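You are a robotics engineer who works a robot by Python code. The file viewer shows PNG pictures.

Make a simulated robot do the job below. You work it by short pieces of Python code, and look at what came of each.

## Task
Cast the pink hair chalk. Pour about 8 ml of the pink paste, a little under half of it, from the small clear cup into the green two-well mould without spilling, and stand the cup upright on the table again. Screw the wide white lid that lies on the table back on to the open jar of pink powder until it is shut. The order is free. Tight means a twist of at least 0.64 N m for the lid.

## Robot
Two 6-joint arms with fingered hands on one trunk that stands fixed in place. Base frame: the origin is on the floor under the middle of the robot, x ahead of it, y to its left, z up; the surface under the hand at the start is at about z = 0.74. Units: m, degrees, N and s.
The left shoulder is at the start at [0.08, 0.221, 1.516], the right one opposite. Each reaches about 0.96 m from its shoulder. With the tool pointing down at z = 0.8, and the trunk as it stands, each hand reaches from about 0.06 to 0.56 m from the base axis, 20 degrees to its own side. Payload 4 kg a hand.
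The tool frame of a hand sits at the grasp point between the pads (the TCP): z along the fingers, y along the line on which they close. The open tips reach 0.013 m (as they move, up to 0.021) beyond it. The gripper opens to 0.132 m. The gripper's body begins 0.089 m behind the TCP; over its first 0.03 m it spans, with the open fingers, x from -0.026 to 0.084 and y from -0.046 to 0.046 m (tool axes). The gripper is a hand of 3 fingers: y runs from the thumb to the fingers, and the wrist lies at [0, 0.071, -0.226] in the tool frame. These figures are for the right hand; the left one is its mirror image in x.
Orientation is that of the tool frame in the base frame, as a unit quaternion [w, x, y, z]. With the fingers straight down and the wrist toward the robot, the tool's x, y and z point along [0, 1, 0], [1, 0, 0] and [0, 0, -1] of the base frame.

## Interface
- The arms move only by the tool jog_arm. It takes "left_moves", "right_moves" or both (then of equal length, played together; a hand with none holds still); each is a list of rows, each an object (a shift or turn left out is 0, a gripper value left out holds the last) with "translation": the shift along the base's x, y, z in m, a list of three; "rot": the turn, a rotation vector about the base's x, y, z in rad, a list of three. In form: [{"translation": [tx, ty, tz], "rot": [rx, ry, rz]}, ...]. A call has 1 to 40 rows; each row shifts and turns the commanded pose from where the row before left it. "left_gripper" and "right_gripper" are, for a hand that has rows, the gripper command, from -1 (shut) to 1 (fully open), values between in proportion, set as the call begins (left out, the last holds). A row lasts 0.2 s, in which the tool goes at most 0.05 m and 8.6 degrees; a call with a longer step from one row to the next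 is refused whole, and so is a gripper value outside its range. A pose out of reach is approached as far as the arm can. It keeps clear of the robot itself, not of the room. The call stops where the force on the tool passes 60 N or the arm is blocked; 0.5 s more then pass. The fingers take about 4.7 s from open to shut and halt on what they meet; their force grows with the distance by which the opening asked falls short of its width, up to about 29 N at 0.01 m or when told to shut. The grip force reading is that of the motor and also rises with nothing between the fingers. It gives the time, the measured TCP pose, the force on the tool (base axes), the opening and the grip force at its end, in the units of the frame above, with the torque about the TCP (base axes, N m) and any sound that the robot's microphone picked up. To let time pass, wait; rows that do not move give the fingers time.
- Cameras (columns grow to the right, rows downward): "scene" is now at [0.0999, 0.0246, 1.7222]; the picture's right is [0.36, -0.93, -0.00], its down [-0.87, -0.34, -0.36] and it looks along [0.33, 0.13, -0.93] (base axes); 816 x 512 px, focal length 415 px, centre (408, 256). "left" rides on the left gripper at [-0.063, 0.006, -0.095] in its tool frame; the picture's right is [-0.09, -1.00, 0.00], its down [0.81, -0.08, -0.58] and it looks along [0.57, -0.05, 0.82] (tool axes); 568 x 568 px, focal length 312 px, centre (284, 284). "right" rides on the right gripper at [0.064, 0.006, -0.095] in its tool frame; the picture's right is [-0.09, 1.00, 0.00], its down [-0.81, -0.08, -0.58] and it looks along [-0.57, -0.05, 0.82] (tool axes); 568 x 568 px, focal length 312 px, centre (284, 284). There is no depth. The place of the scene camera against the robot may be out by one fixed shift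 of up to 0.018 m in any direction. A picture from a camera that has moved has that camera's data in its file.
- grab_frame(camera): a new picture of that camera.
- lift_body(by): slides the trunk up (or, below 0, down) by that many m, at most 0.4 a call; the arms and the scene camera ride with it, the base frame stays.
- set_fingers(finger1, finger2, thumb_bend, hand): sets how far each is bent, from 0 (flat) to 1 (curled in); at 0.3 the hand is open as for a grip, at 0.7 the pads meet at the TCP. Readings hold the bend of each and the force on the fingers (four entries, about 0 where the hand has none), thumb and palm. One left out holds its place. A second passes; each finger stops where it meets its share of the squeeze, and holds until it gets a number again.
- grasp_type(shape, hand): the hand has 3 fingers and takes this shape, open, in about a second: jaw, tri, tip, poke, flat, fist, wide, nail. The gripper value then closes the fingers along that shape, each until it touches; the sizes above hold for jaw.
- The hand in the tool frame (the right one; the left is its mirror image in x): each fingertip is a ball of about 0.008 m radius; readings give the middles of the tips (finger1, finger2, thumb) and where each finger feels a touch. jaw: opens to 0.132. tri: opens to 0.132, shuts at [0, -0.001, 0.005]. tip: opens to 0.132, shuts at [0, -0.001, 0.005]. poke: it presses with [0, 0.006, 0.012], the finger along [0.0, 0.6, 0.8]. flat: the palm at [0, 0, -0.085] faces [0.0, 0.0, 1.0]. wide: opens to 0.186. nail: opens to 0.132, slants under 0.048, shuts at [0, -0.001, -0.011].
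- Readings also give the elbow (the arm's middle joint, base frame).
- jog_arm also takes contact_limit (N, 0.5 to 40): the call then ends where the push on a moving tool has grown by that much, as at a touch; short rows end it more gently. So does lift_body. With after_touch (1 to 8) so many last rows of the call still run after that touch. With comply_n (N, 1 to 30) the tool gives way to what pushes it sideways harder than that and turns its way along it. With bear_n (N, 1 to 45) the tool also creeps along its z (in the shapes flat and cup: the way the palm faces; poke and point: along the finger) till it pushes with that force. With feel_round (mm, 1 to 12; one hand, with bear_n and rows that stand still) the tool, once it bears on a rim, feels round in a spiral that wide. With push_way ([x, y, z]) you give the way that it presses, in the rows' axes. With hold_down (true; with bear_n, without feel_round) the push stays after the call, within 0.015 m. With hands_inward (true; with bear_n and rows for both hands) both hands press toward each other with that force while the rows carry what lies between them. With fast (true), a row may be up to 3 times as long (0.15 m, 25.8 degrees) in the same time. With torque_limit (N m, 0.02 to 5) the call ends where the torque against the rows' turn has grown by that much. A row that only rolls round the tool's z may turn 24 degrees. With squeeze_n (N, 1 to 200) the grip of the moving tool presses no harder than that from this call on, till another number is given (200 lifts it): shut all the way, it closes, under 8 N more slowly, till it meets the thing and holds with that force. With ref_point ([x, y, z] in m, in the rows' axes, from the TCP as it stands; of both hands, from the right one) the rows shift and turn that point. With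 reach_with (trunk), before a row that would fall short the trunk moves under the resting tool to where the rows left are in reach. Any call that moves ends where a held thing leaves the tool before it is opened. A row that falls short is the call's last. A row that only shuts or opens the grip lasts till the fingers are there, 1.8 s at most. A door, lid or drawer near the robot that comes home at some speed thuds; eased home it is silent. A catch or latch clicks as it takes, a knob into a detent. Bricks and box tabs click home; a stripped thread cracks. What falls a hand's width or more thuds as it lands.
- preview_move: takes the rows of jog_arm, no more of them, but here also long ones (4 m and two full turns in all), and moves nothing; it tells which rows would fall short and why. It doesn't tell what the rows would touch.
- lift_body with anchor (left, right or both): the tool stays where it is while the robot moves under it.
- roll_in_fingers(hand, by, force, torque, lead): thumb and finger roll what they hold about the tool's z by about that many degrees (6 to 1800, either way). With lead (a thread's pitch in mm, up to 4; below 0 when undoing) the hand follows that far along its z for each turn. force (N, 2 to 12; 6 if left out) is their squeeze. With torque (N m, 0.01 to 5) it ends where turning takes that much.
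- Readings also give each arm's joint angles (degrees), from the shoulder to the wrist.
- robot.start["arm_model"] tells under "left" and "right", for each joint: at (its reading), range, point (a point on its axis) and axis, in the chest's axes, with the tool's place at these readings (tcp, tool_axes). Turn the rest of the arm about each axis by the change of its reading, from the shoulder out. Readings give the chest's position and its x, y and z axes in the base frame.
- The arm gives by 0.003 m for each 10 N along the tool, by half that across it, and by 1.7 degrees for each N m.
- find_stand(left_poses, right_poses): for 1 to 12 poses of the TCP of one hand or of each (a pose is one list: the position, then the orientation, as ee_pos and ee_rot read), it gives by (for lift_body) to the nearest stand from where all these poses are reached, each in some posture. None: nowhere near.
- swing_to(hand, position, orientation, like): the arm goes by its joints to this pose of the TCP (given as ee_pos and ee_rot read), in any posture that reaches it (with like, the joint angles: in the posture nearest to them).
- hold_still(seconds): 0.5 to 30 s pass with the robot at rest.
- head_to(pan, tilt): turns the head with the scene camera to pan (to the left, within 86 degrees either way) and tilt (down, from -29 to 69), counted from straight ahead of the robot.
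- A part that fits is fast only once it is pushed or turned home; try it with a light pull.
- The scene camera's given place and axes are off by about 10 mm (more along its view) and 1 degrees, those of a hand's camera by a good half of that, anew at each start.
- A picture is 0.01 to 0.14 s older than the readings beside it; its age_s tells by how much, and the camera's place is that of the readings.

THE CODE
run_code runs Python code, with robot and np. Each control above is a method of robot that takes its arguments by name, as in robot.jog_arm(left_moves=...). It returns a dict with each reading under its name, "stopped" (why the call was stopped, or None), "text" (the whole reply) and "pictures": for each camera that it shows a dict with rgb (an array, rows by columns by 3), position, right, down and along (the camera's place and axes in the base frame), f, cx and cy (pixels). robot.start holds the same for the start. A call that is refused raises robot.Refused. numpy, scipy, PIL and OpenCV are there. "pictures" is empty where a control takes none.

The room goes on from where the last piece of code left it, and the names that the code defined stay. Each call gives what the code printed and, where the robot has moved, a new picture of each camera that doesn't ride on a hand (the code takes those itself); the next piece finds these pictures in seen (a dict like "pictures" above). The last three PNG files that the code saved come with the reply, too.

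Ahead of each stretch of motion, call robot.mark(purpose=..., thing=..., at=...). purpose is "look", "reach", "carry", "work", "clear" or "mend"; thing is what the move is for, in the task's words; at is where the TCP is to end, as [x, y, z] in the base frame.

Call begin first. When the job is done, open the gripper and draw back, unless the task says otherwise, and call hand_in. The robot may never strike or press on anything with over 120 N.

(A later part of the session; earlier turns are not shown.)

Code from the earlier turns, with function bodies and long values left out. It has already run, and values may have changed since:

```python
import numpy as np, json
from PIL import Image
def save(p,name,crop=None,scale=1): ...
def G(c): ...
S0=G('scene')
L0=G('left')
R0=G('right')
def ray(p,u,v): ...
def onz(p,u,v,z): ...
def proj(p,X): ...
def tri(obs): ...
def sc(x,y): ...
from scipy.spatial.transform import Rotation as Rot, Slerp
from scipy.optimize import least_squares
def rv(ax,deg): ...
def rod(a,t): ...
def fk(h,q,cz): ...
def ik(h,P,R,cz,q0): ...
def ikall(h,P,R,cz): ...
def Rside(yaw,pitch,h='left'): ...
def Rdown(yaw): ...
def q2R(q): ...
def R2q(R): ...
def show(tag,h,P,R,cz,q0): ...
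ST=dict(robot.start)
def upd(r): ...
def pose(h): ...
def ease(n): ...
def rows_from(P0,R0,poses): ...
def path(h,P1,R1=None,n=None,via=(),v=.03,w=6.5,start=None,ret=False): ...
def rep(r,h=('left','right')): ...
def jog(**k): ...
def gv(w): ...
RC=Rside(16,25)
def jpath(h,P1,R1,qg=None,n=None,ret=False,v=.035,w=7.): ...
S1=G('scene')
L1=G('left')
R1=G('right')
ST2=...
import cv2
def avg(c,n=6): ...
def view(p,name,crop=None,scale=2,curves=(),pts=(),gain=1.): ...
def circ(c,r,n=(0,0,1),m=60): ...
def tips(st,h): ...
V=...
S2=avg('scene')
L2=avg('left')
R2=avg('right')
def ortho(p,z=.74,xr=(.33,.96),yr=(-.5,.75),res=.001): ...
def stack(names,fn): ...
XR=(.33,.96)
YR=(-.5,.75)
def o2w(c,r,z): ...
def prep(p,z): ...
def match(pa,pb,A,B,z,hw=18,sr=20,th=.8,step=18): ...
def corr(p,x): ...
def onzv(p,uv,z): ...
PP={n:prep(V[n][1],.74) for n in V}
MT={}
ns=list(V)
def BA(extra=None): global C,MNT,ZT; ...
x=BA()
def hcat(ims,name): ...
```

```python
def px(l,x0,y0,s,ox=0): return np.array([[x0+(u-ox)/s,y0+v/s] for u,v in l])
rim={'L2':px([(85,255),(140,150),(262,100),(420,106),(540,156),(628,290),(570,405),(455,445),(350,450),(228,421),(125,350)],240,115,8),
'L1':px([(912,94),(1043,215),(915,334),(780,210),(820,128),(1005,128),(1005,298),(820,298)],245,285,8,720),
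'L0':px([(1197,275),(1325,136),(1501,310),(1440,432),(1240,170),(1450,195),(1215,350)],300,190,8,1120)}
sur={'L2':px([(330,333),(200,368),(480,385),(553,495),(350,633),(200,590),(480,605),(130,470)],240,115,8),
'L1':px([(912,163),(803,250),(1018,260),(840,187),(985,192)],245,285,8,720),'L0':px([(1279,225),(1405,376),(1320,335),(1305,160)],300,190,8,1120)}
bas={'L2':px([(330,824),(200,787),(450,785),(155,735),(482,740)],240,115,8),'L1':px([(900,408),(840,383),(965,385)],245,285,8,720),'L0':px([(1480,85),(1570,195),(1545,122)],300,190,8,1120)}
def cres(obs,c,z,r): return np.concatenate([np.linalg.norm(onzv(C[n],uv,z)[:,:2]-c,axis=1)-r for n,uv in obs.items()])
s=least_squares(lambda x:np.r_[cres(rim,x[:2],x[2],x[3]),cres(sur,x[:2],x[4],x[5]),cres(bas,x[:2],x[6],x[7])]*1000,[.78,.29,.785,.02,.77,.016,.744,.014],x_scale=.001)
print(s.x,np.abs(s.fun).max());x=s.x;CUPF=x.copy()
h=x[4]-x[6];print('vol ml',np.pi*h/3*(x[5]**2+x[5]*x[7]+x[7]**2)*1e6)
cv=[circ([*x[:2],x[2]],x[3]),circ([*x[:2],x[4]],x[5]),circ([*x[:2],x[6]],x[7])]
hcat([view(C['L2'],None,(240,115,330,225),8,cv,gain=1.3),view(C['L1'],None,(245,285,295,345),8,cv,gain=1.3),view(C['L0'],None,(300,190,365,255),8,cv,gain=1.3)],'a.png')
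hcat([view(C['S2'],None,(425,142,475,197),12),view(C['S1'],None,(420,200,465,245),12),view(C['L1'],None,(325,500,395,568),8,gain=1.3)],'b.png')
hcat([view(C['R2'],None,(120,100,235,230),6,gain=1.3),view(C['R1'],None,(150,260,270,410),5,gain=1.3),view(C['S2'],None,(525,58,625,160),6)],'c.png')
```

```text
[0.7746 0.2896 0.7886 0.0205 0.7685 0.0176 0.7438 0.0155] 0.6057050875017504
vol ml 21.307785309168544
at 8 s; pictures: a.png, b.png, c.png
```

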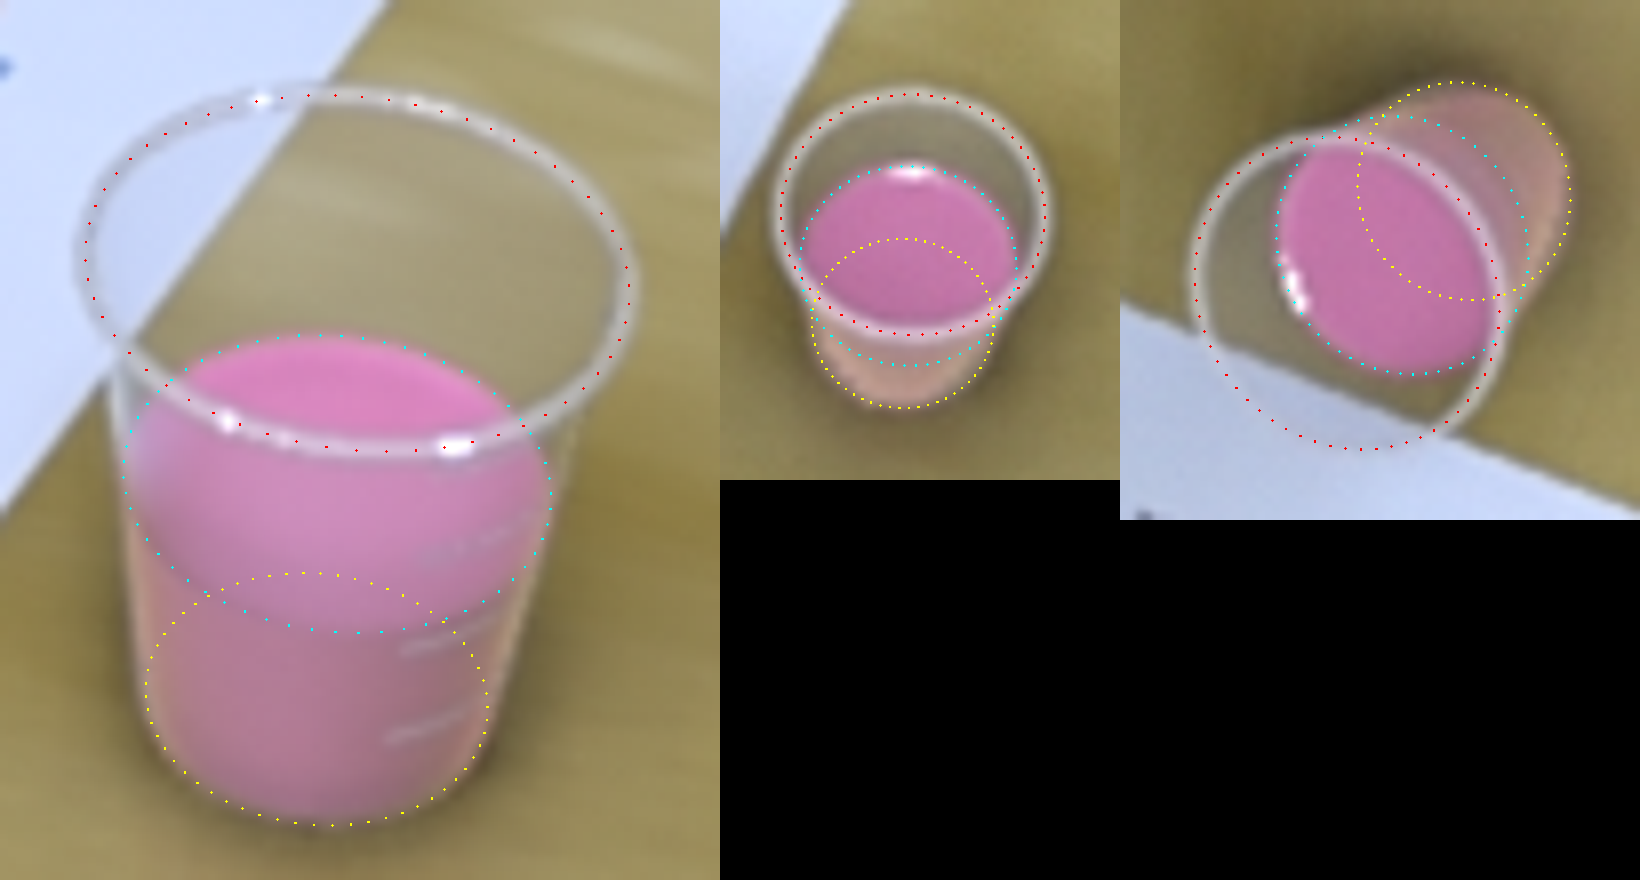

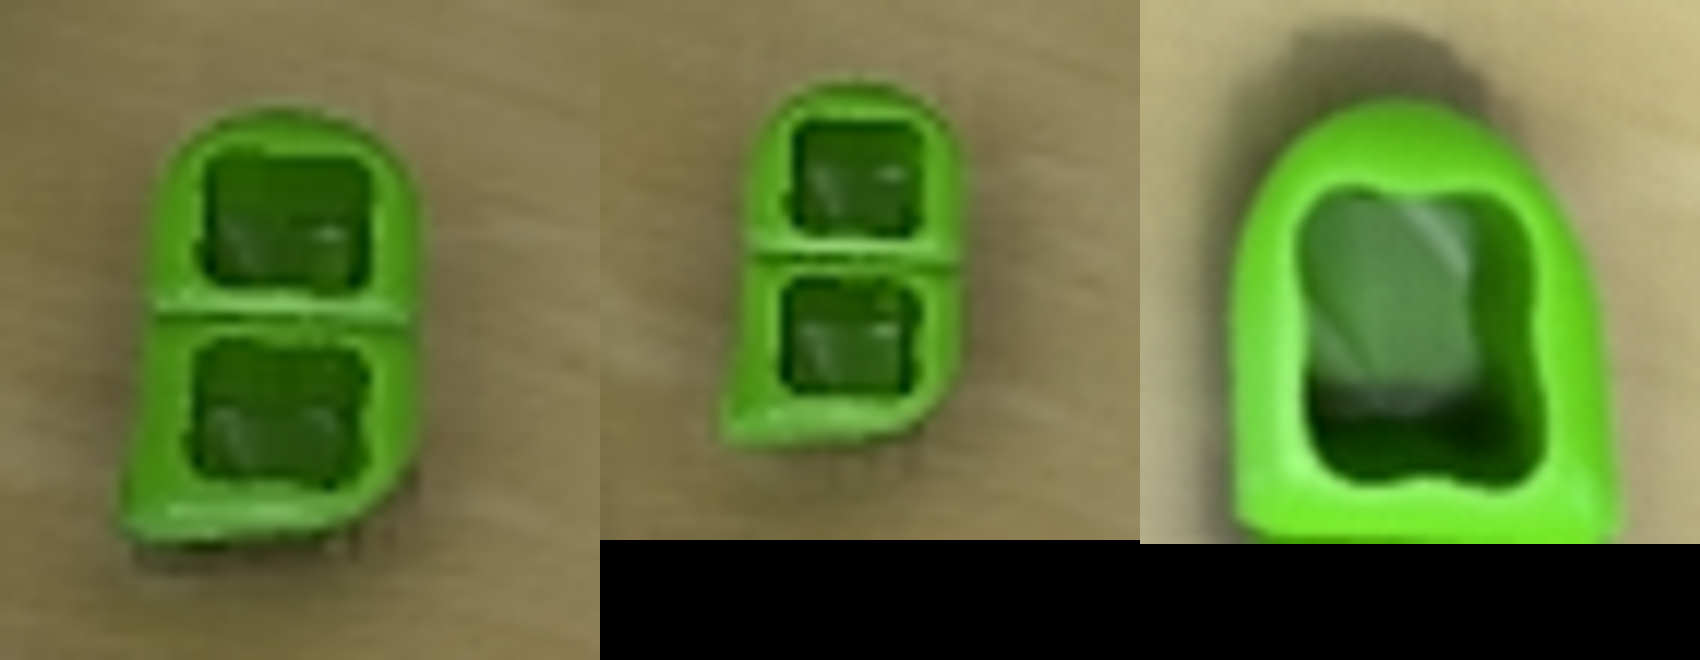

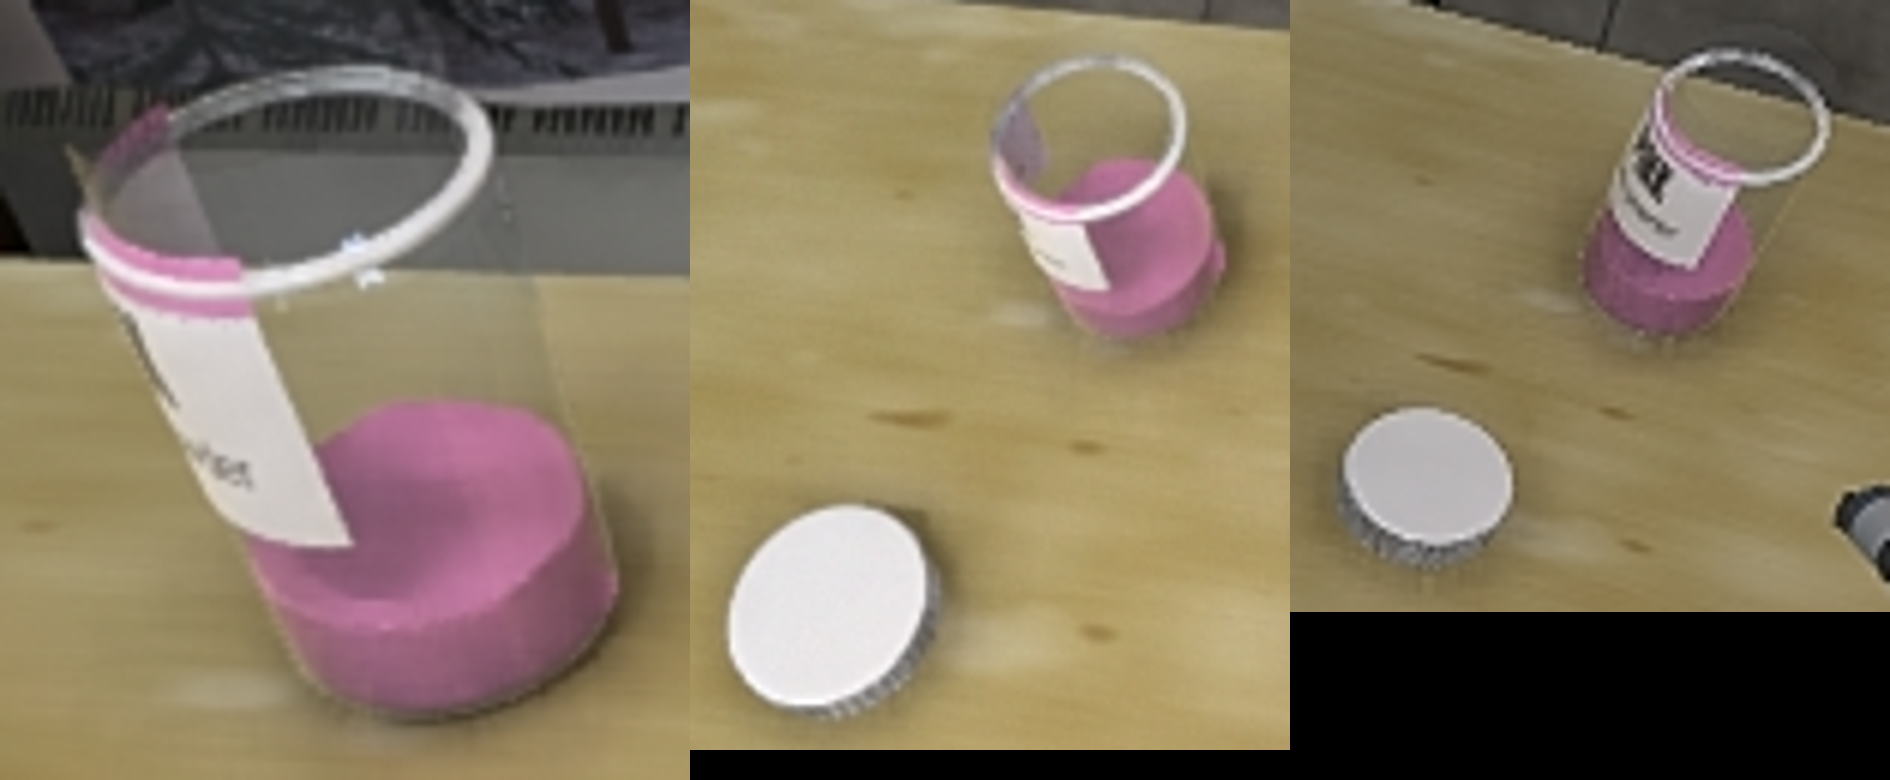

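```python
fS2=px([(203,150),(372,155),(368,297),(203,285)],425,142,12);nS2=px([(195,340),(370,340),(360,487),(190,478)],425,142,12)
fS1=px([(792,120),(925,120),(922,238),(792,235)],420,200,12,600);nS1=px([(783,278),(920,278),(915,398),(780,393)],420,200,12,600)
fL1=px([(1297,185),(1533,192),(1547,492),(1305,486)],325,500,8,1140)
for i in range(4): print(tri([(C['S2'],*fS2[i]),(C['S1'],*fS1[i]),(C['L1'],*fL1[i])]))
W=tri([(C['S2'],*fS2.mean(0)),(C['S1'],*fS1.mean(0)),(C['L1'],*fL1.mean(0))])[0];print('far well',W)
print('near',onzv(C['S2'],nS2,W[2]),onzv(C['S2'],nS2,W[2]).mean(0),onzv(C['S1'],nS1,W[2]).mean(0))
print('floor far edge',tri([(C['S2'],425+285/12,142+215/12),(C['S1'],420+255/12,200+158/12),(C['L1'],325+235/8,500+150/8)]))
jr={'R2':px([(370,78),(482,140),(440,215),(340,268),(200,288),(120,268),(92,232),(125,170),(230,103),(450,98)],120,100,6),
'R1':px([(1105,62),(1180,125),(1075,214),(997,155),(1025,90),(1150,185),(1020,197),(1160,80)],150,260,5,690),
'S2':px([(1735,53),(1824,122),(1755,181),(1658,105),(1690,162),(1805,78),(1680,68),(1808,160)],525,58,6,1290)}
jb={'R2':px([(440,714),(618,580),(560,670),(330,685),(285,640)],120,100,6),'R1':px([(1135,337),(1226,262),(1195,315),(1085,322)],150,260,5,690),'S2':px([(1660,336),(1583,265),(1605,312),(1715,315)],525,58,6,1290)}
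s=least_squares(lambda x:np.r_[cres(jr,x[:2],x[2],x[3]),cres(jb,x[:2],x[4],x[5])]*1000,[.84,-.11,.82,.027,.745,.027],x_scale=.001);print('jar',s.x,np.abs(s.fun).max());JARF=s.x
lt={'R1':px([(850,505),(927,585),(810,706),(728,630),(765,540),(895,665),(752,685),(905,525)],150,260,5,690),'S2':px([(1420,408),(1512,485),(1435,543),(1343,465),(1370,520),(1490,430),(1365,425),(1490,528)],525,58,6,1290)}
s=least_squares(lambda x:cres(lt,x[:2],x[2],x[3])*1000,[.71,-.05,.76,.03],x_scale=.001);print('lid',s.x,np.abs(s.fun).max());LIDF=s.x
# cup content against tilt
def cupgrid(r0=.0152,r1=.0197,z0=.0015,H=.045,n=110):
    g=np.linspace(-r1,r1,n);zs=z0+(np.arange(n)+.5)/n*(H-z0);X,Y,Z=np.meshgrid(g,g,zs,indexing='ij')
    m=X**2+Y**2<(r0+(r1-r0)*Z/H)**2;return np.c_[X[m],Y[m],Z[m]],(g[1]-g[0])**2*(zs[1]-zs[0])*1e6
CG,dV=cupgrid()
print('now',(CG[:,2]<.0247).sum()*dV,'full',len(CG)*dV)
def keep(t,head=0):
    u=np.array([-np.sin(np.radians(t)),0,np.cos(np.radians(t))]);return (CG@u<np.array([.0197,0,.045])@u+head).sum()*dV
print([(t,round(keep(t),1),round(keep(t,.002),1)) for t in range(40,85,4)])
print('tray',tri([(C['S2'],583,180),(C['R1'],323/1.6,753/1.6),(C['S1'],546,233)]))
```

```text
(array([0.5963, 0.1442, 0.7627]), [array([0.2, 0.1]), array([ 0. , -0.2]), array([-0.5,  0.2])])
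(array([0.6047, 0.1168, 0.7646]), [array([ 0.3, -0.2]), array([0.2, 0. ]), array([-1.1,  0.3])])
(array([0.5776, 0.109 , 0.7641]), [array([ 0.1, -0.2]), array([-0. ,  0.2]), array([-0.1, -0.1])])
(array([0.5696, 0.1357, 0.7637]), [array([-0.1,  0.3]), array([-0.3, -0.1]), array([ 1. , -0.1])])
far well [0.5868 0.1264 0.764 ]
near [[0.5593 0.1334 0.764 ]
 [0.5694 0.1061 0.764 ]
 [0.5418 0.0988 0.764 ]
 [0.5338 0.1256 0.764 ]] [0.5511 0.116  0.764 ] [0.5511 0.1159 0.764 ]
floor far edge (array([0.6021, 0.1302, 0.7436]), [array([ 0., -0.]), array([ 0.2, -0. ]), array([-0.6,  0.2])])
jar [ 0.8422 -0.1057  0.8213  0.0272  0.7469  0.0278] 2.0432897347179533
lid [ 0.7172 -0.0479  0.7573  0.0289] 1.3415603302705421
now 20.027799426065915 full 42.18563095521466
[(40, np.float64(24.3), np.float64(27.0)), (44, np.float64(22.0), np.float64(24.8)), (48, np.float64(19.4), np.float64(22.3)), (52, np.float64(16.5), np.float64(19.6)), (56, np.float64(13.6), np.float64(16.6)), (60, np.float64(10.7), np.float64(13.7)), (64, np.float64(8.2), np.float64(10.9)), (68, np.float64(5.8), np.float64(8.3)), (72, np.float64(3.8), np.float64(6.1)), (76, np.float64(2.1), np.float64(4.1)), (80, np.float64(0.8), np.float64(2.4)), (84, np.float64(0.0), np.float64(1.0))]
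tray (array([ 0.6157, -0.1294,  0.7885]), [array([-0.2, -0. ]), array([0.3, 0.6]), array([ 0. , -0.2])])
at 8 s; pictures: none, as the robot has not moved
```

```python
def camtool(h):
    sgn=-1 if h=='left' else 1
    al=np.array([-sgn*.5725,-.0538,.8182]);ri=np.array([-.0937,sgn*.9956,0]);al/=np.linalg.norm(al);ri-=al*(ri@al);ri/=np.linalg.norm(ri)
    return corr(dict(position=np.array([sgn*.0635,.006,-.095]),right=ri,down=np.cross(al,ri),along=al,f=312.3,cx=284.,cy=284.),MNT[h[0]])
def intool(h,p): q=camtool(h);q['rgb']=p['rgb'];return q
def toolfromcam(h,c):
    t=camtool(h);R=np.stack([c['right'],c['down'],c['along']],1)@np.stack([t['right'],t['down'],t['along']],1).T
    return c['position']-R@t['position'],Rot.from_matrix(R).as_matrix()
Pe,Re=toolfromcam('left',C['L2']);print(Pe,pose('left')[0],np.degrees(Rot.from_matrix(Re@RC.T).as_rotvec()))
GC=np.array([CUPF[0],CUPF[1],.769])-RC[:,2]*.0037+RC[:,1]*.0007
r=jog(left_moves=path('left',GC,RC,start=(Pe,RC),v=.018),left_gripper=gv(.062));rep(r,'left');print(GC)
L3=avg('left');ST3=dict(ST);c=corr(L3,MNT['l'])
x=CUPF;cv=[circ([*x[:2],x[2]],x[3]),circ([*x[:2],x[4]],x[5]),circ([*x[:2],x[6]],x[7])]
view(c,'l.png',(110,130,460,400),3.5,cv,gain=1.4)
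t=intool('left',L3);view(t,'a.png',(110,130,460,400),3.5,[circ(np.array(p),.008,p-t['position']) for p in ST['left_fingertips']],gain=1.4)
```

```text
[0.6773 0.2611 0.8127] [0.6774 0.2598 0.8133] [0.0868 0.0943 0.2762]
t 10.6 stopped None chest [0.0024, 0.0006, 1.2804]
left {'ee_pos': [0.7705, 0.2904, 0.7687], 'ee_rot': [0.531, -0.118, 0.836, 0.077], 'ft_force': [-1.0, -0.3, 0.0], 'torque': [-0.02, 0.03, 0.0], 'grip_width': 0.0618, 'grasp_force': 0.0, 'shape': 'jaw', 'bend': [0.51, 0.51, 0.52], 'finger forces': [0.0, 0.0, 0.1, 0.1, 0.1, 0.1], 'fingertips': [[-0.0118, 0.0389, 0.005], [0.0123, 0.0393, 0.0052], [0.0003, -0.04, 0.0044]], 'joint angles': [9.5, 16.2, 0.0, 69.5, 64.4, -38.0, 34.6], 'elbow': [0.2194, 0.2423, 0.9292]}
{"left joints allow a turn about the tool's z of": [280.0, -60.0]}
[0.7712 0.2893 0.7706]
at 11 s; pictures: scene, l.png, a.png
```

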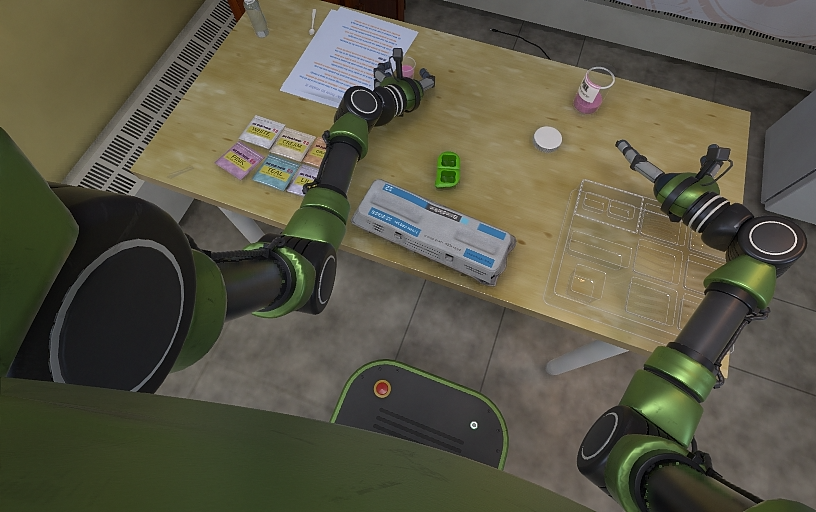

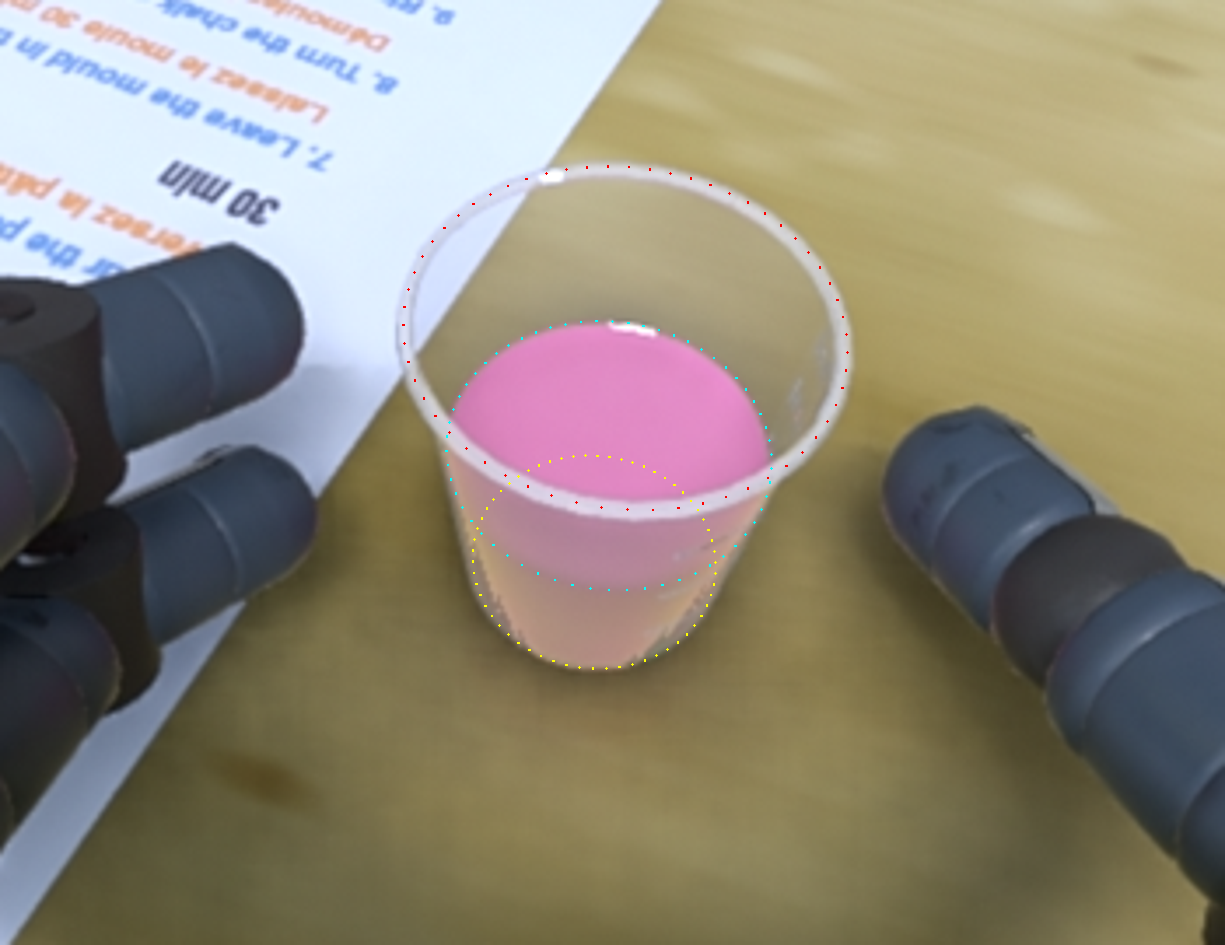

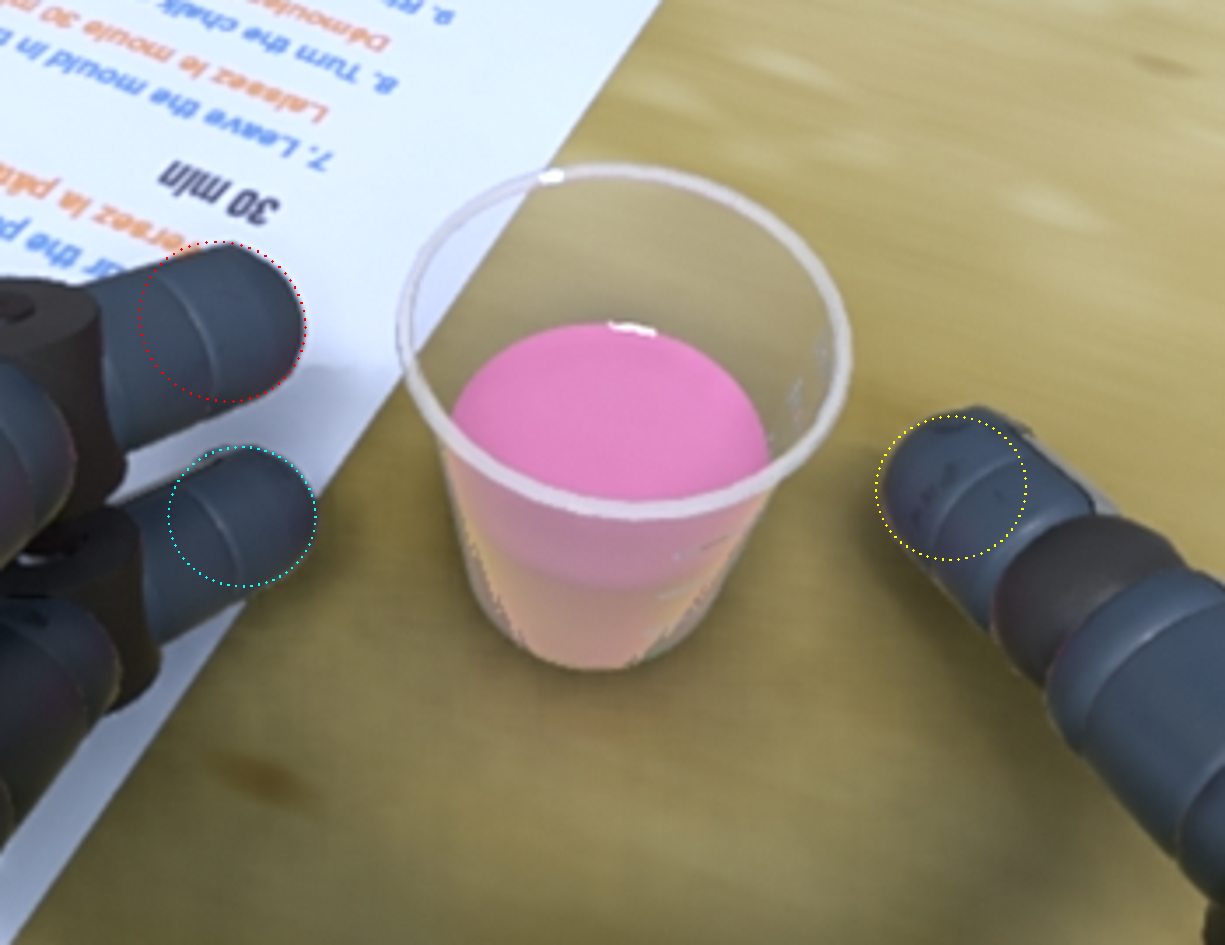

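```python
Z0=dict(translation=[0,0,0])
r=jog(left_moves=[Z0],left_gripper=-1,squeeze_n=5);rep(r,'left')
if min(r['left_finger forces'][:2])<.8:
    r=jog(left_moves=[Z0]*4);rep(r,'left')
L4=avg('left');ST4=dict(ST);c=corr(L4,MNT['l'])
view(c,'l.png',(110,130,460,400),3.5,cv,gain=1.4)
```

```text
t 12.6 stopped None chest [0.0024, 0.0007, 1.2804]
left {'ee_pos': [0.7703, 0.2904, 0.7684], 'ee_rot': [0.53, -0.119, 0.836, 0.077], 'ft_force': [0.0, 0.1, 0.0], 'mean force': [0.23, 0.09, 0.15], 'torque': [0.03, -0.04, 0.01], 'grip_width': 0.0289, 'grasp_force': 4.9, 'shape': 'jaw', 'bend': [0.59, 0.61, 0.62], 'finger forces': [3.2, 2.4, 0.0, 0.0, 5.5, 0.0], 'fingertips': [[-0.0126, 0.0258, 0.0064], [0.012, 0.0227, 0.0051], [-0.0005, -0.0237, 0.0033]], 'touch': [[-0.011, 0.0212, 0.0034], [0.0103, 0.0176, 0.0075], [-0.0013, -0.016, 0.0066]], 'joint angles': [9.5, 16.1, 0.0, 69.5, 64.4, -38.0, 34.6], 'elbow': [0.2194, 0.2423, 0.9292]}
{"left joints allow a turn about the tool's z of": [280.0, -60.0]}
at 13 s; pictures: scene, l.png
```

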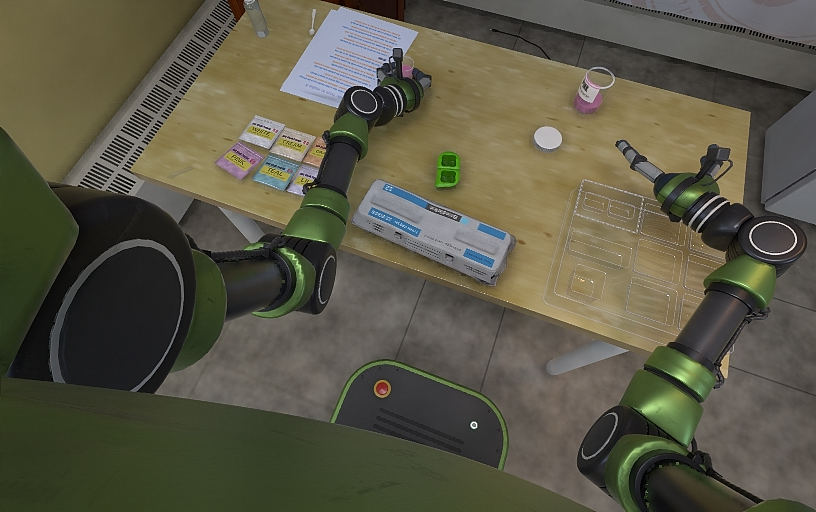

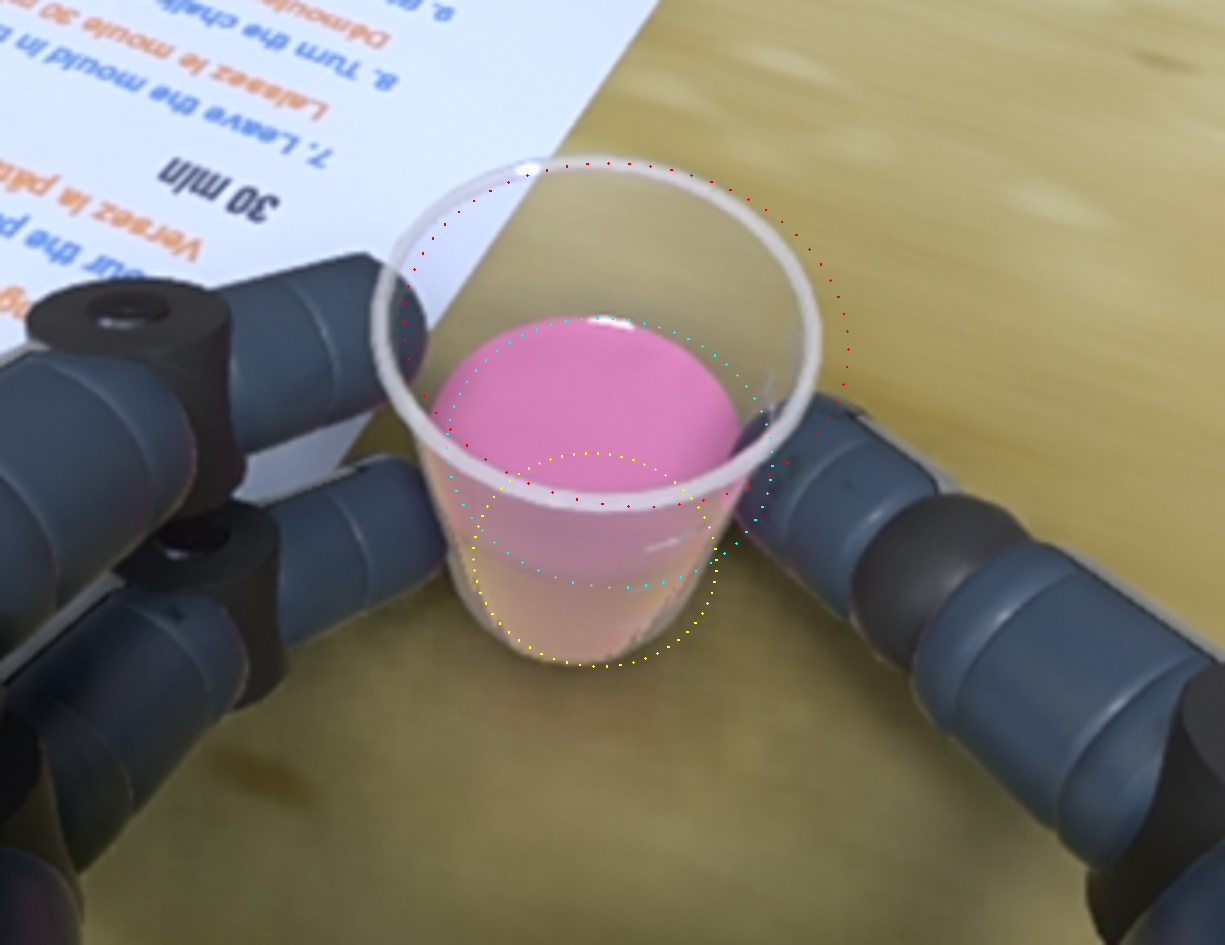

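```python
Pg,Rg=toolfromcam('left',corr(L4,MNT['l']));print(Pg,GC)
Pg=(Pg+GC+pose('left')[0])/3;PG=Pg.copy()
FW=np.array([np.cos(np.radians(16)),np.sin(np.radians(16)),0]);SD=np.array([-FW[1],FW[0],0])
def fitrim(p,uv,c0,n0,r=.0205):
    n0=np.array(n0,float);a=np.cross(n0,[0,1,0]);a/=np.linalg.norm(a);b=np.cross(n0,a)
    D=np.array([ray(p,u,v)[1] for u,v in uv]);o=p['position']
    def un(x): n=n0+a*x[3]+b*x[4];return n/np.linalg.norm(n)
    def f(x):
        n=un(x);X=o+D*(((x[:3]-o)@n)/(D@n))[:,None];return np.r_[(np.linalg.norm(X-x[:3],axis=1)-r)*1000,x[3:]*.5]
    s=least_squares(f,np.r_[c0,0,0],x_scale=[.001]*3+[.02]*2);return s.x[:3],un(s.x),np.abs(s.fun).max()
c0=RC.T@(np.array(CUPF[:3])-Pg);n0=RC.T@[0,0,1.]
uv3=px([(610,170),(405,325),(843,355),(630,512),(470,210),(770,220),(790,458),(460,445),(551,177),(530,492),(720,497)],110,130,3.5)
uv4=px([(590,163),(380,320),(814,340),(605,503),(445,203),(745,216),(762,449),(435,440),(528,169),(505,484),(690,488)],110,130,3.5)
print(c0,n0);print(fitrim(camtool('left'),uv3,c0,n0));f4=fitrim(camtool('left'),uv4,c0,n0);print(f4)
LIP=f4[0]+RC.T@FW*.0205;print('lip',LIP)
WN=np.array([.5511,.116,.764]);WF=np.array([.5868,.1264,.764])
def pourpose(lip,t): R=Rside(16,25+t);return np.array(lip)-R@LIP,R
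P1,Rp=pourpose(WN-FW*.006+[0,0,.052],30)
rows=path('left',P1,Rp,via=[Pg+[0,0,.07],P1+[.03,.06,.025]],start=(Pg,RC),v=.022)
print(P1,len(rows));print(np.cumsum([r['translation'] for r in rows],0)+Pg)
pv=robot.preview_move(left_moves=rows)['text'];print(pv)
if 'every row is in reach' in pv and np.linalg.norm(f4[0]-c0)<.005:
    robot.mark(purpose='carry',thing='small clear cup to the green mould',at=[float(x) for x in P1])
    r=jog(left_moves=rows);rep(r,'left');CL=(P1,Rp)
    L5=avg('left');ST5=dict(ST);c=corr(L5,MNT['l'])
    def sq(W,h=.014): 
        t=np.linspace(-h,h,12);return np.vstack([W+np.outer(t,FW)+s*h*SD for s in(1,-1)]+[W+np.outer(t,SD)+s*h*FW for s in(1,-1)])
    view(c,'l.png',(110,40,460,400),3,[sq(WN),sq(WF)],gain=1.3)
    view(intool('left',L5),'a.png',(110,130,460,400),3.5,[circ(f4[0],.0205,f4[1])],[LIP],gain=1.3)
```

```text
[0.7698 0.29   0.7681] [0.7712 0.2893 0.7706]
[-0.0193 -0.0015 -0.0047] [-0.9063  0.     -0.4226]
(array([-0.0193, -0.0015, -0.0036]), array([-0.9016,  0.024 , -0.4319]), np.float64(0.17286718267679746))
(array([-0.0193,  0.0011, -0.0023]), array([-0.8979,  0.0134, -0.44  ]), np.float64(0.14101617730105653))
lip [-0.0279  0.0011  0.0162]
[0.5147 0.1044 0.8133] 18
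[[0.7696 0.2895 0.7761]
 [0.7637 0.2861 0.7884]
 [0.7492 0.2778 0.8014]
 [0.7323 0.268  0.81  ]
 [0.7147 0.2575 0.8161]
 [0.6969 0.2467 0.8205]
 [0.6789 0.2356 0.8237]
 [0.661  0.2243 0.8261]
 [0.6431 0.2127 0.8276]
 [0.6254 0.2009 0.8285]
 [0.6078 0.1888 0.8287]
 [0.5905 0.1764 0.8283]
 [0.5735 0.1636 0.8273]
 [0.5569 0.1502 0.8256]
 [0.541  0.1362 0.823 ]
 [0.5264 0.1212 0.8191]
 [0.5181 0.1103 0.8156]
 [0.5147 0.1044 0.8133]]
every row is in reach
left fingertips at the last pose, as now bent (base frame): [[0.521, 0.132, 0.816], [0.502, 0.124, 0.803], [0.524, 0.082, 0.811]]
t 16.7 stopped None chest [0.0015, 0.0002, 1.2804]
left {'ee_pos': [0.5153, 0.1038, 0.8147], 'ee_rot': [0.299, -0.133, 0.944, 0.044], 'ft_force': [-0.7, -0.3, -0.7], 'torque': [-0.02, -0.01, -0.02], 'grip_width': 0.0302, 'grasp_force': 5.2, 'shape': 'jaw', 'bend': [0.59, 0.61, 0.62], 'finger forces': [3.4, 2.3, 0.0, 0.1, 5.8, 0.0], 'fingertips': [[-0.0129, 0.0265, 0.0056], [0.012, 0.0227, 0.0051], [-0.0005, -0.0237, 0.0033]], 'touch': [[-0.0114, 0.0204, 0.0033], [0.0101, 0.0168, 0.0065], [-0.0013, -0.0168, 0.0067]], 'joint angles': [-16.5, -10.2, 0.0, 122.6, 19.5, -64.9, 108.9], 'elbow': [0.0514, 0.2297, 0.9062]}
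{"left joints allow a turn about the tool's z of": [70.0, -40.0]}
at 17 s; pictures: scene, l.png, a.png
```

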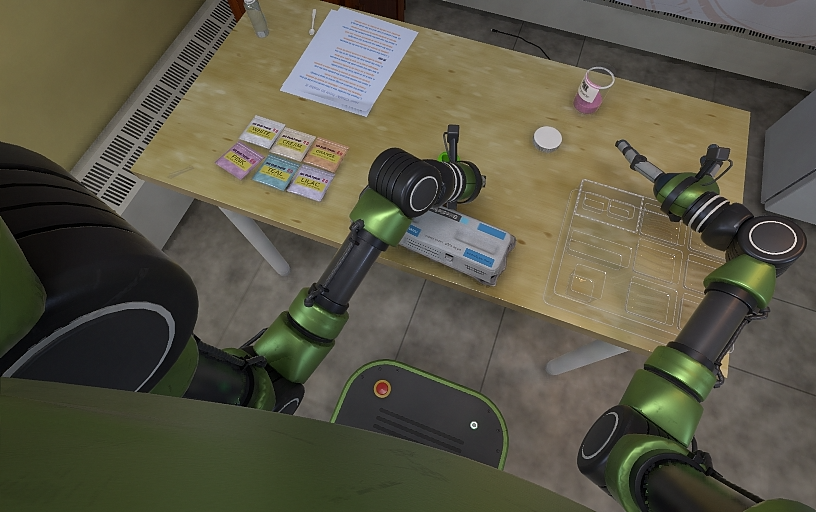

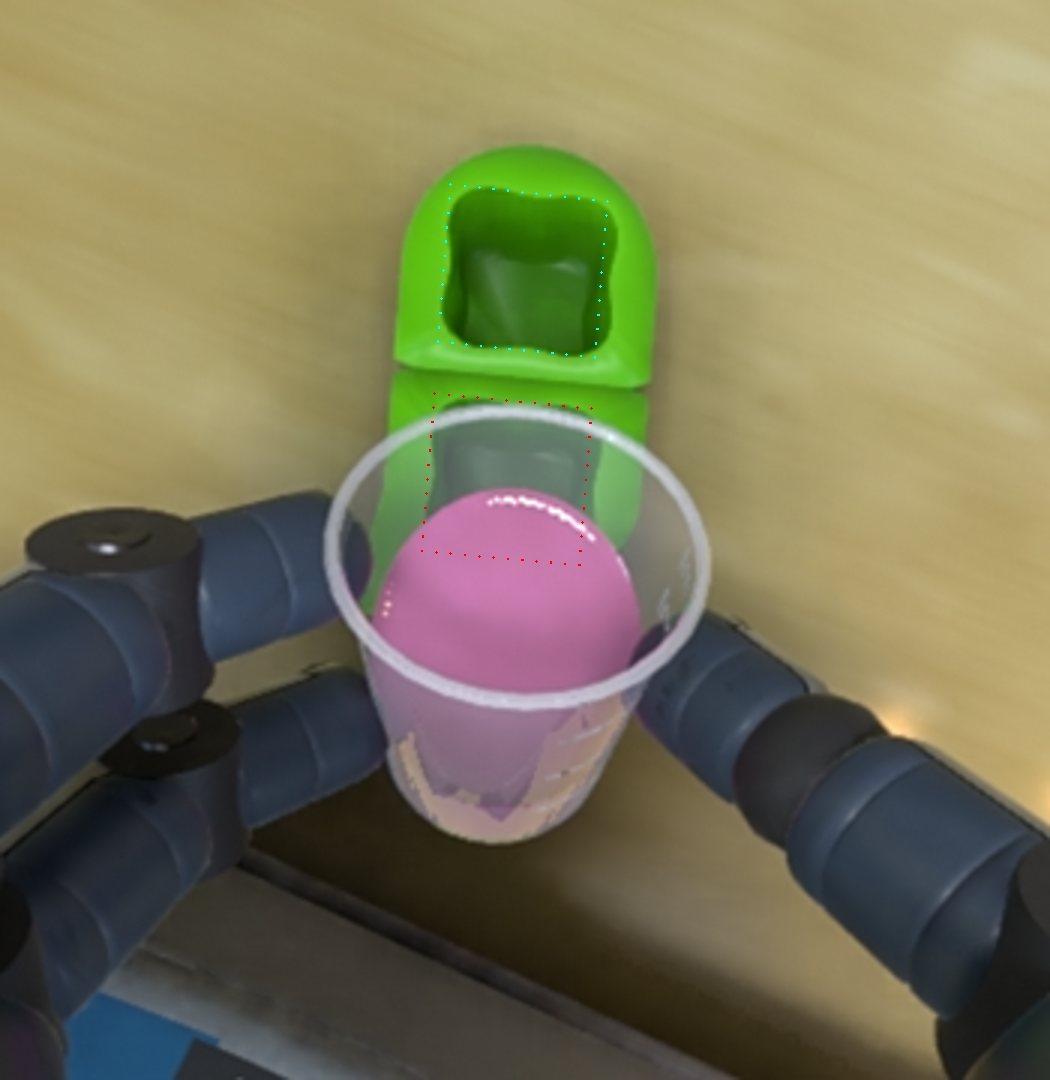

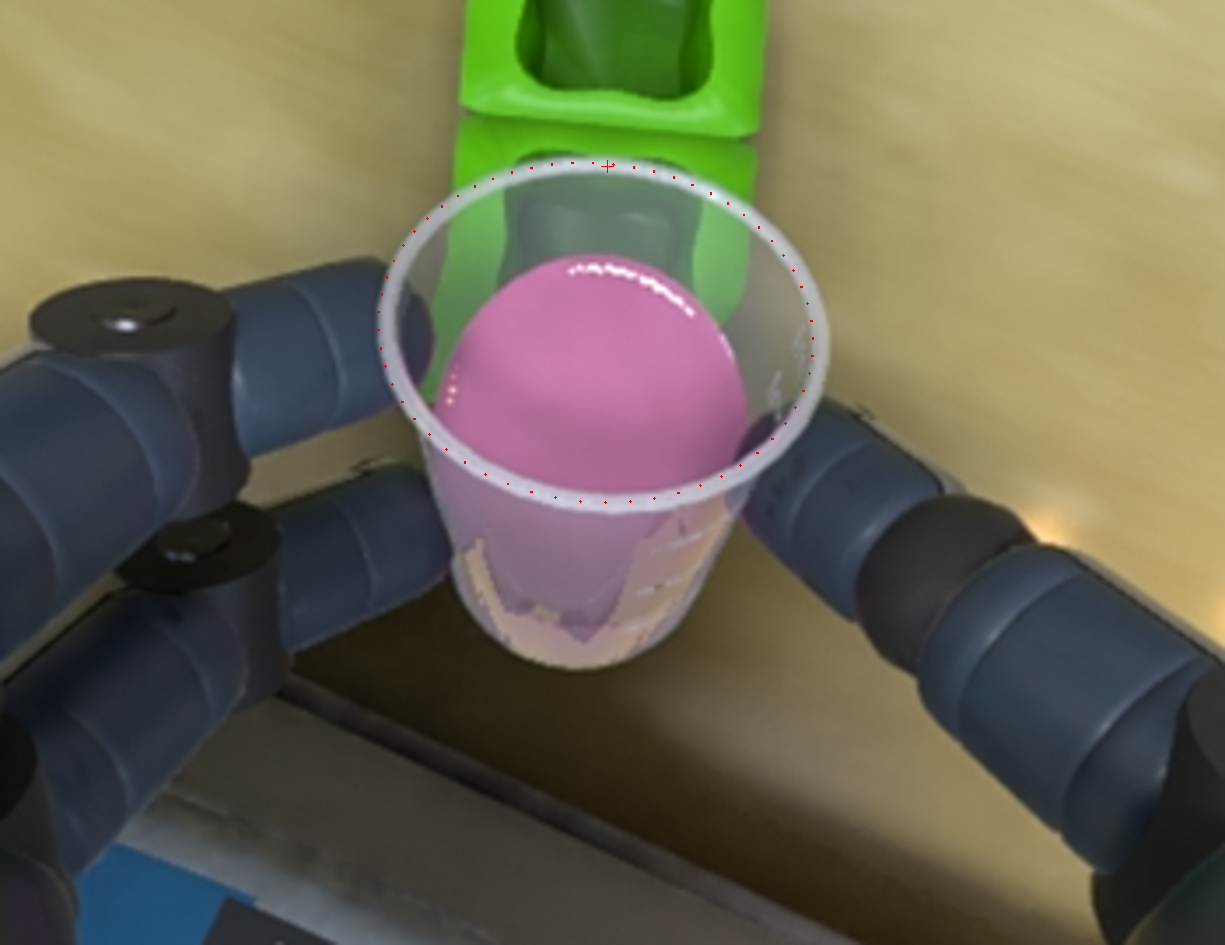

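```python
LIP=LIP+[0,-.0005,0];WN=WN-SD*.001;WF=WF-SD*.001
def tiltto(l0,t0,l1,t1,n,hold=0):
    global CL
    ps=[pourpose(l0+(l1-l0)*s,t0+(t1-t0)*s) for s in ease(n)]
    r=jog(left_moves=rows_from(*CL,ps)+[Z0]*hold);CL=ps[-1];return r
l0=CL[0]+CL[1]@LIP;l1=WN-FW*.004+[0,0,.027]
robot.mark(purpose='work',thing='pour pink paste into the green mould',at=[float(x) for x in pourpose(l1,60)[0]])
r=tiltto(l0,30,l1,49,10);rep(r,'left');print(CL[0])
def snap(name='l.png',n=1):
    p=avg('left',n);c=corr(p,MNT['l']);P,R=toolfromcam('left',c);lip=P+R@LIP
    print('lip rel near well',(lip-WN)@FW,(lip-WN)@SD,lip[2])
    view(c,name,(170,30,400,340),3.5,[sq(WN),sq(WF)],[[lip[0],lip[1],.764]],gain=1.3);return p
L6=snap()
```

```text
t 19.1 stopped None chest [0.0018, 0.0002, 1.2804]
left {'ee_pos': [0.5182, 0.1044, 0.7984], 'ee_rot': [0.138, -0.139, 0.98, 0.022], 'ft_force': [-0.5, -0.2, 0.4], 'torque': [0.0, -0.03, -0.01], 'grip_width': 0.0302, 'grasp_force': 4.9, 'shape': 'jaw', 'bend': [0.59, 0.61, 0.62], 'finger forces': [3.5, 2.2, 0.0, 0.1, 5.6, 0.1], 'fingertips': [[-0.0129, 0.0265, 0.0056], [0.012, 0.0227, 0.0051], [-0.0005, -0.0237, 0.0033]], 'touch': [[-0.0107, 0.0196, 0.0045], [0.0107, 0.0169, 0.0057], [-0.0011, -0.0176, 0.0063]], 'joint angles': [-10.7, 0.0, 0.0, 115.3, 28.6, -83.3, 115.7], 'elbow': [0.115, 0.2156, 0.9045]}
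{"left joints allow a turn about the tool's z of": [50.0, -50.0]}
[0.5176 0.1047 0.7989]
lip rel near well -0.00406078905749556 -0.0012938121519425873 0.7894364051876631
at 20 s; pictures: scene, l.png
```

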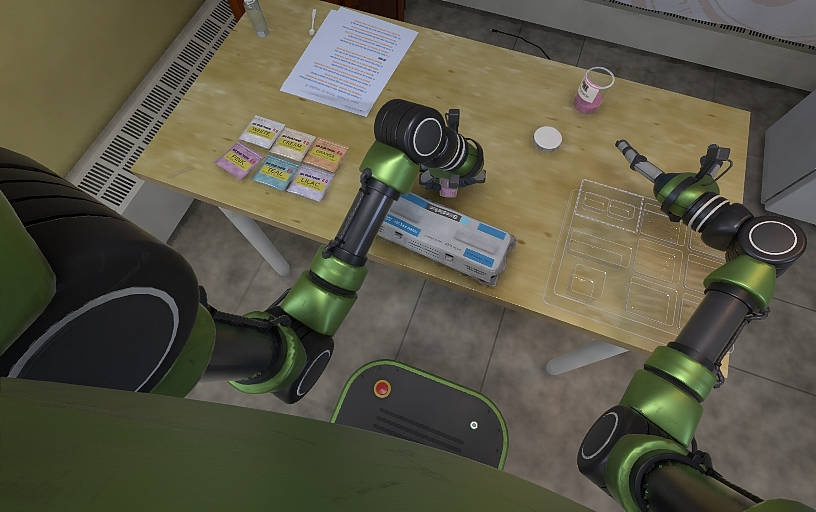

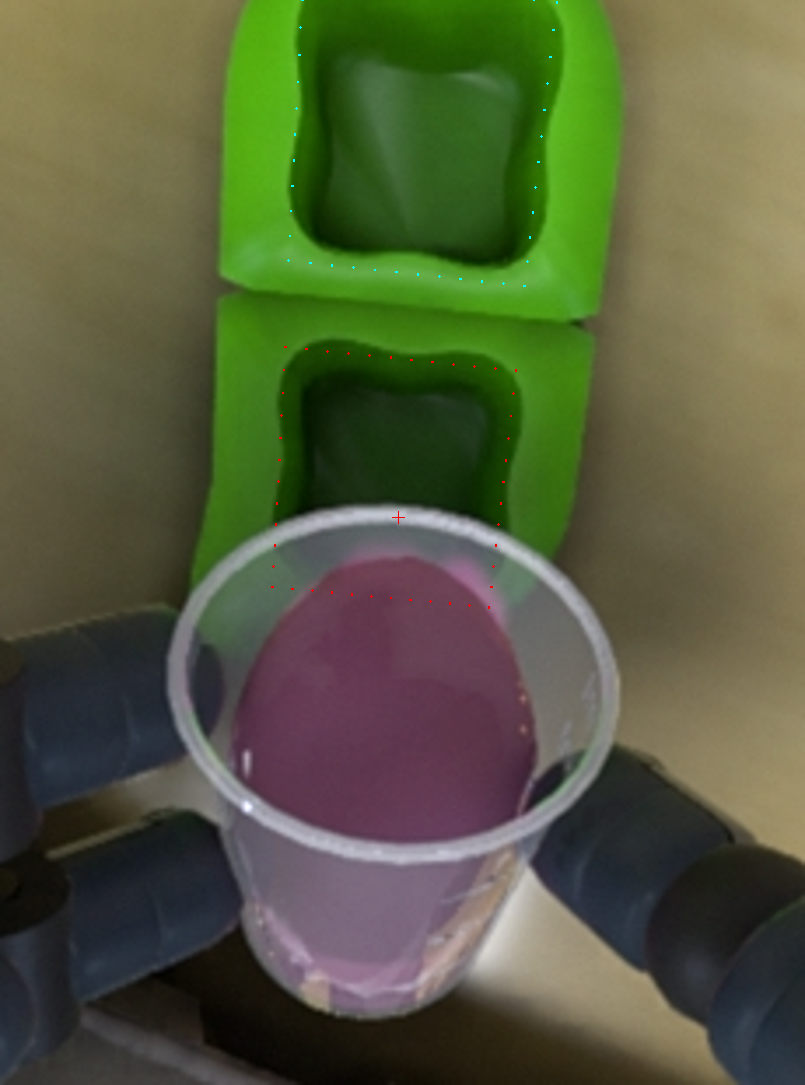

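```python
L7=snap()
def cupframe():
    n=f4[1];c=f4[0]+[0,-.0005,0];e1=RC.T@FW;e1=e1-n*(e1@n);e1/=np.linalg.norm(e1);return c-n*.045,e1,np.cross(n,e1),n
def surf(vol,t):
    u=np.array([-np.sin(np.radians(t)),0,np.cos(np.radians(t))]);d=np.sort(CG@u)[int(vol/dV)]
    a=np.linspace(0,2*np.pi,90);k=(.0197-.0152)/.045
    z=(d-u[0]*.0152*np.cos(a))/(u[2]+u[0]*k*np.cos(a));z=np.clip(z,.0015,.045);r=.0152+k*z
    o,e1,e2,n=cupframe();return o+np.outer(r*np.cos(a),e1)+np.outer(r*np.sin(a),e2)+np.outer(z,n)
hcat([view(intool('left',p),None,(205,160,360,335),4,[surf(20,t),surf(18,t)],gain=1.4) for p,t in((L4,-1),(L5,29),(L7,48))],'a.png')
```

```text
lip rel near well -0.0040729977641478015 -0.0013915153120507458 0.7894403809725714
at 20 s; pictures: l.png, a.png
```

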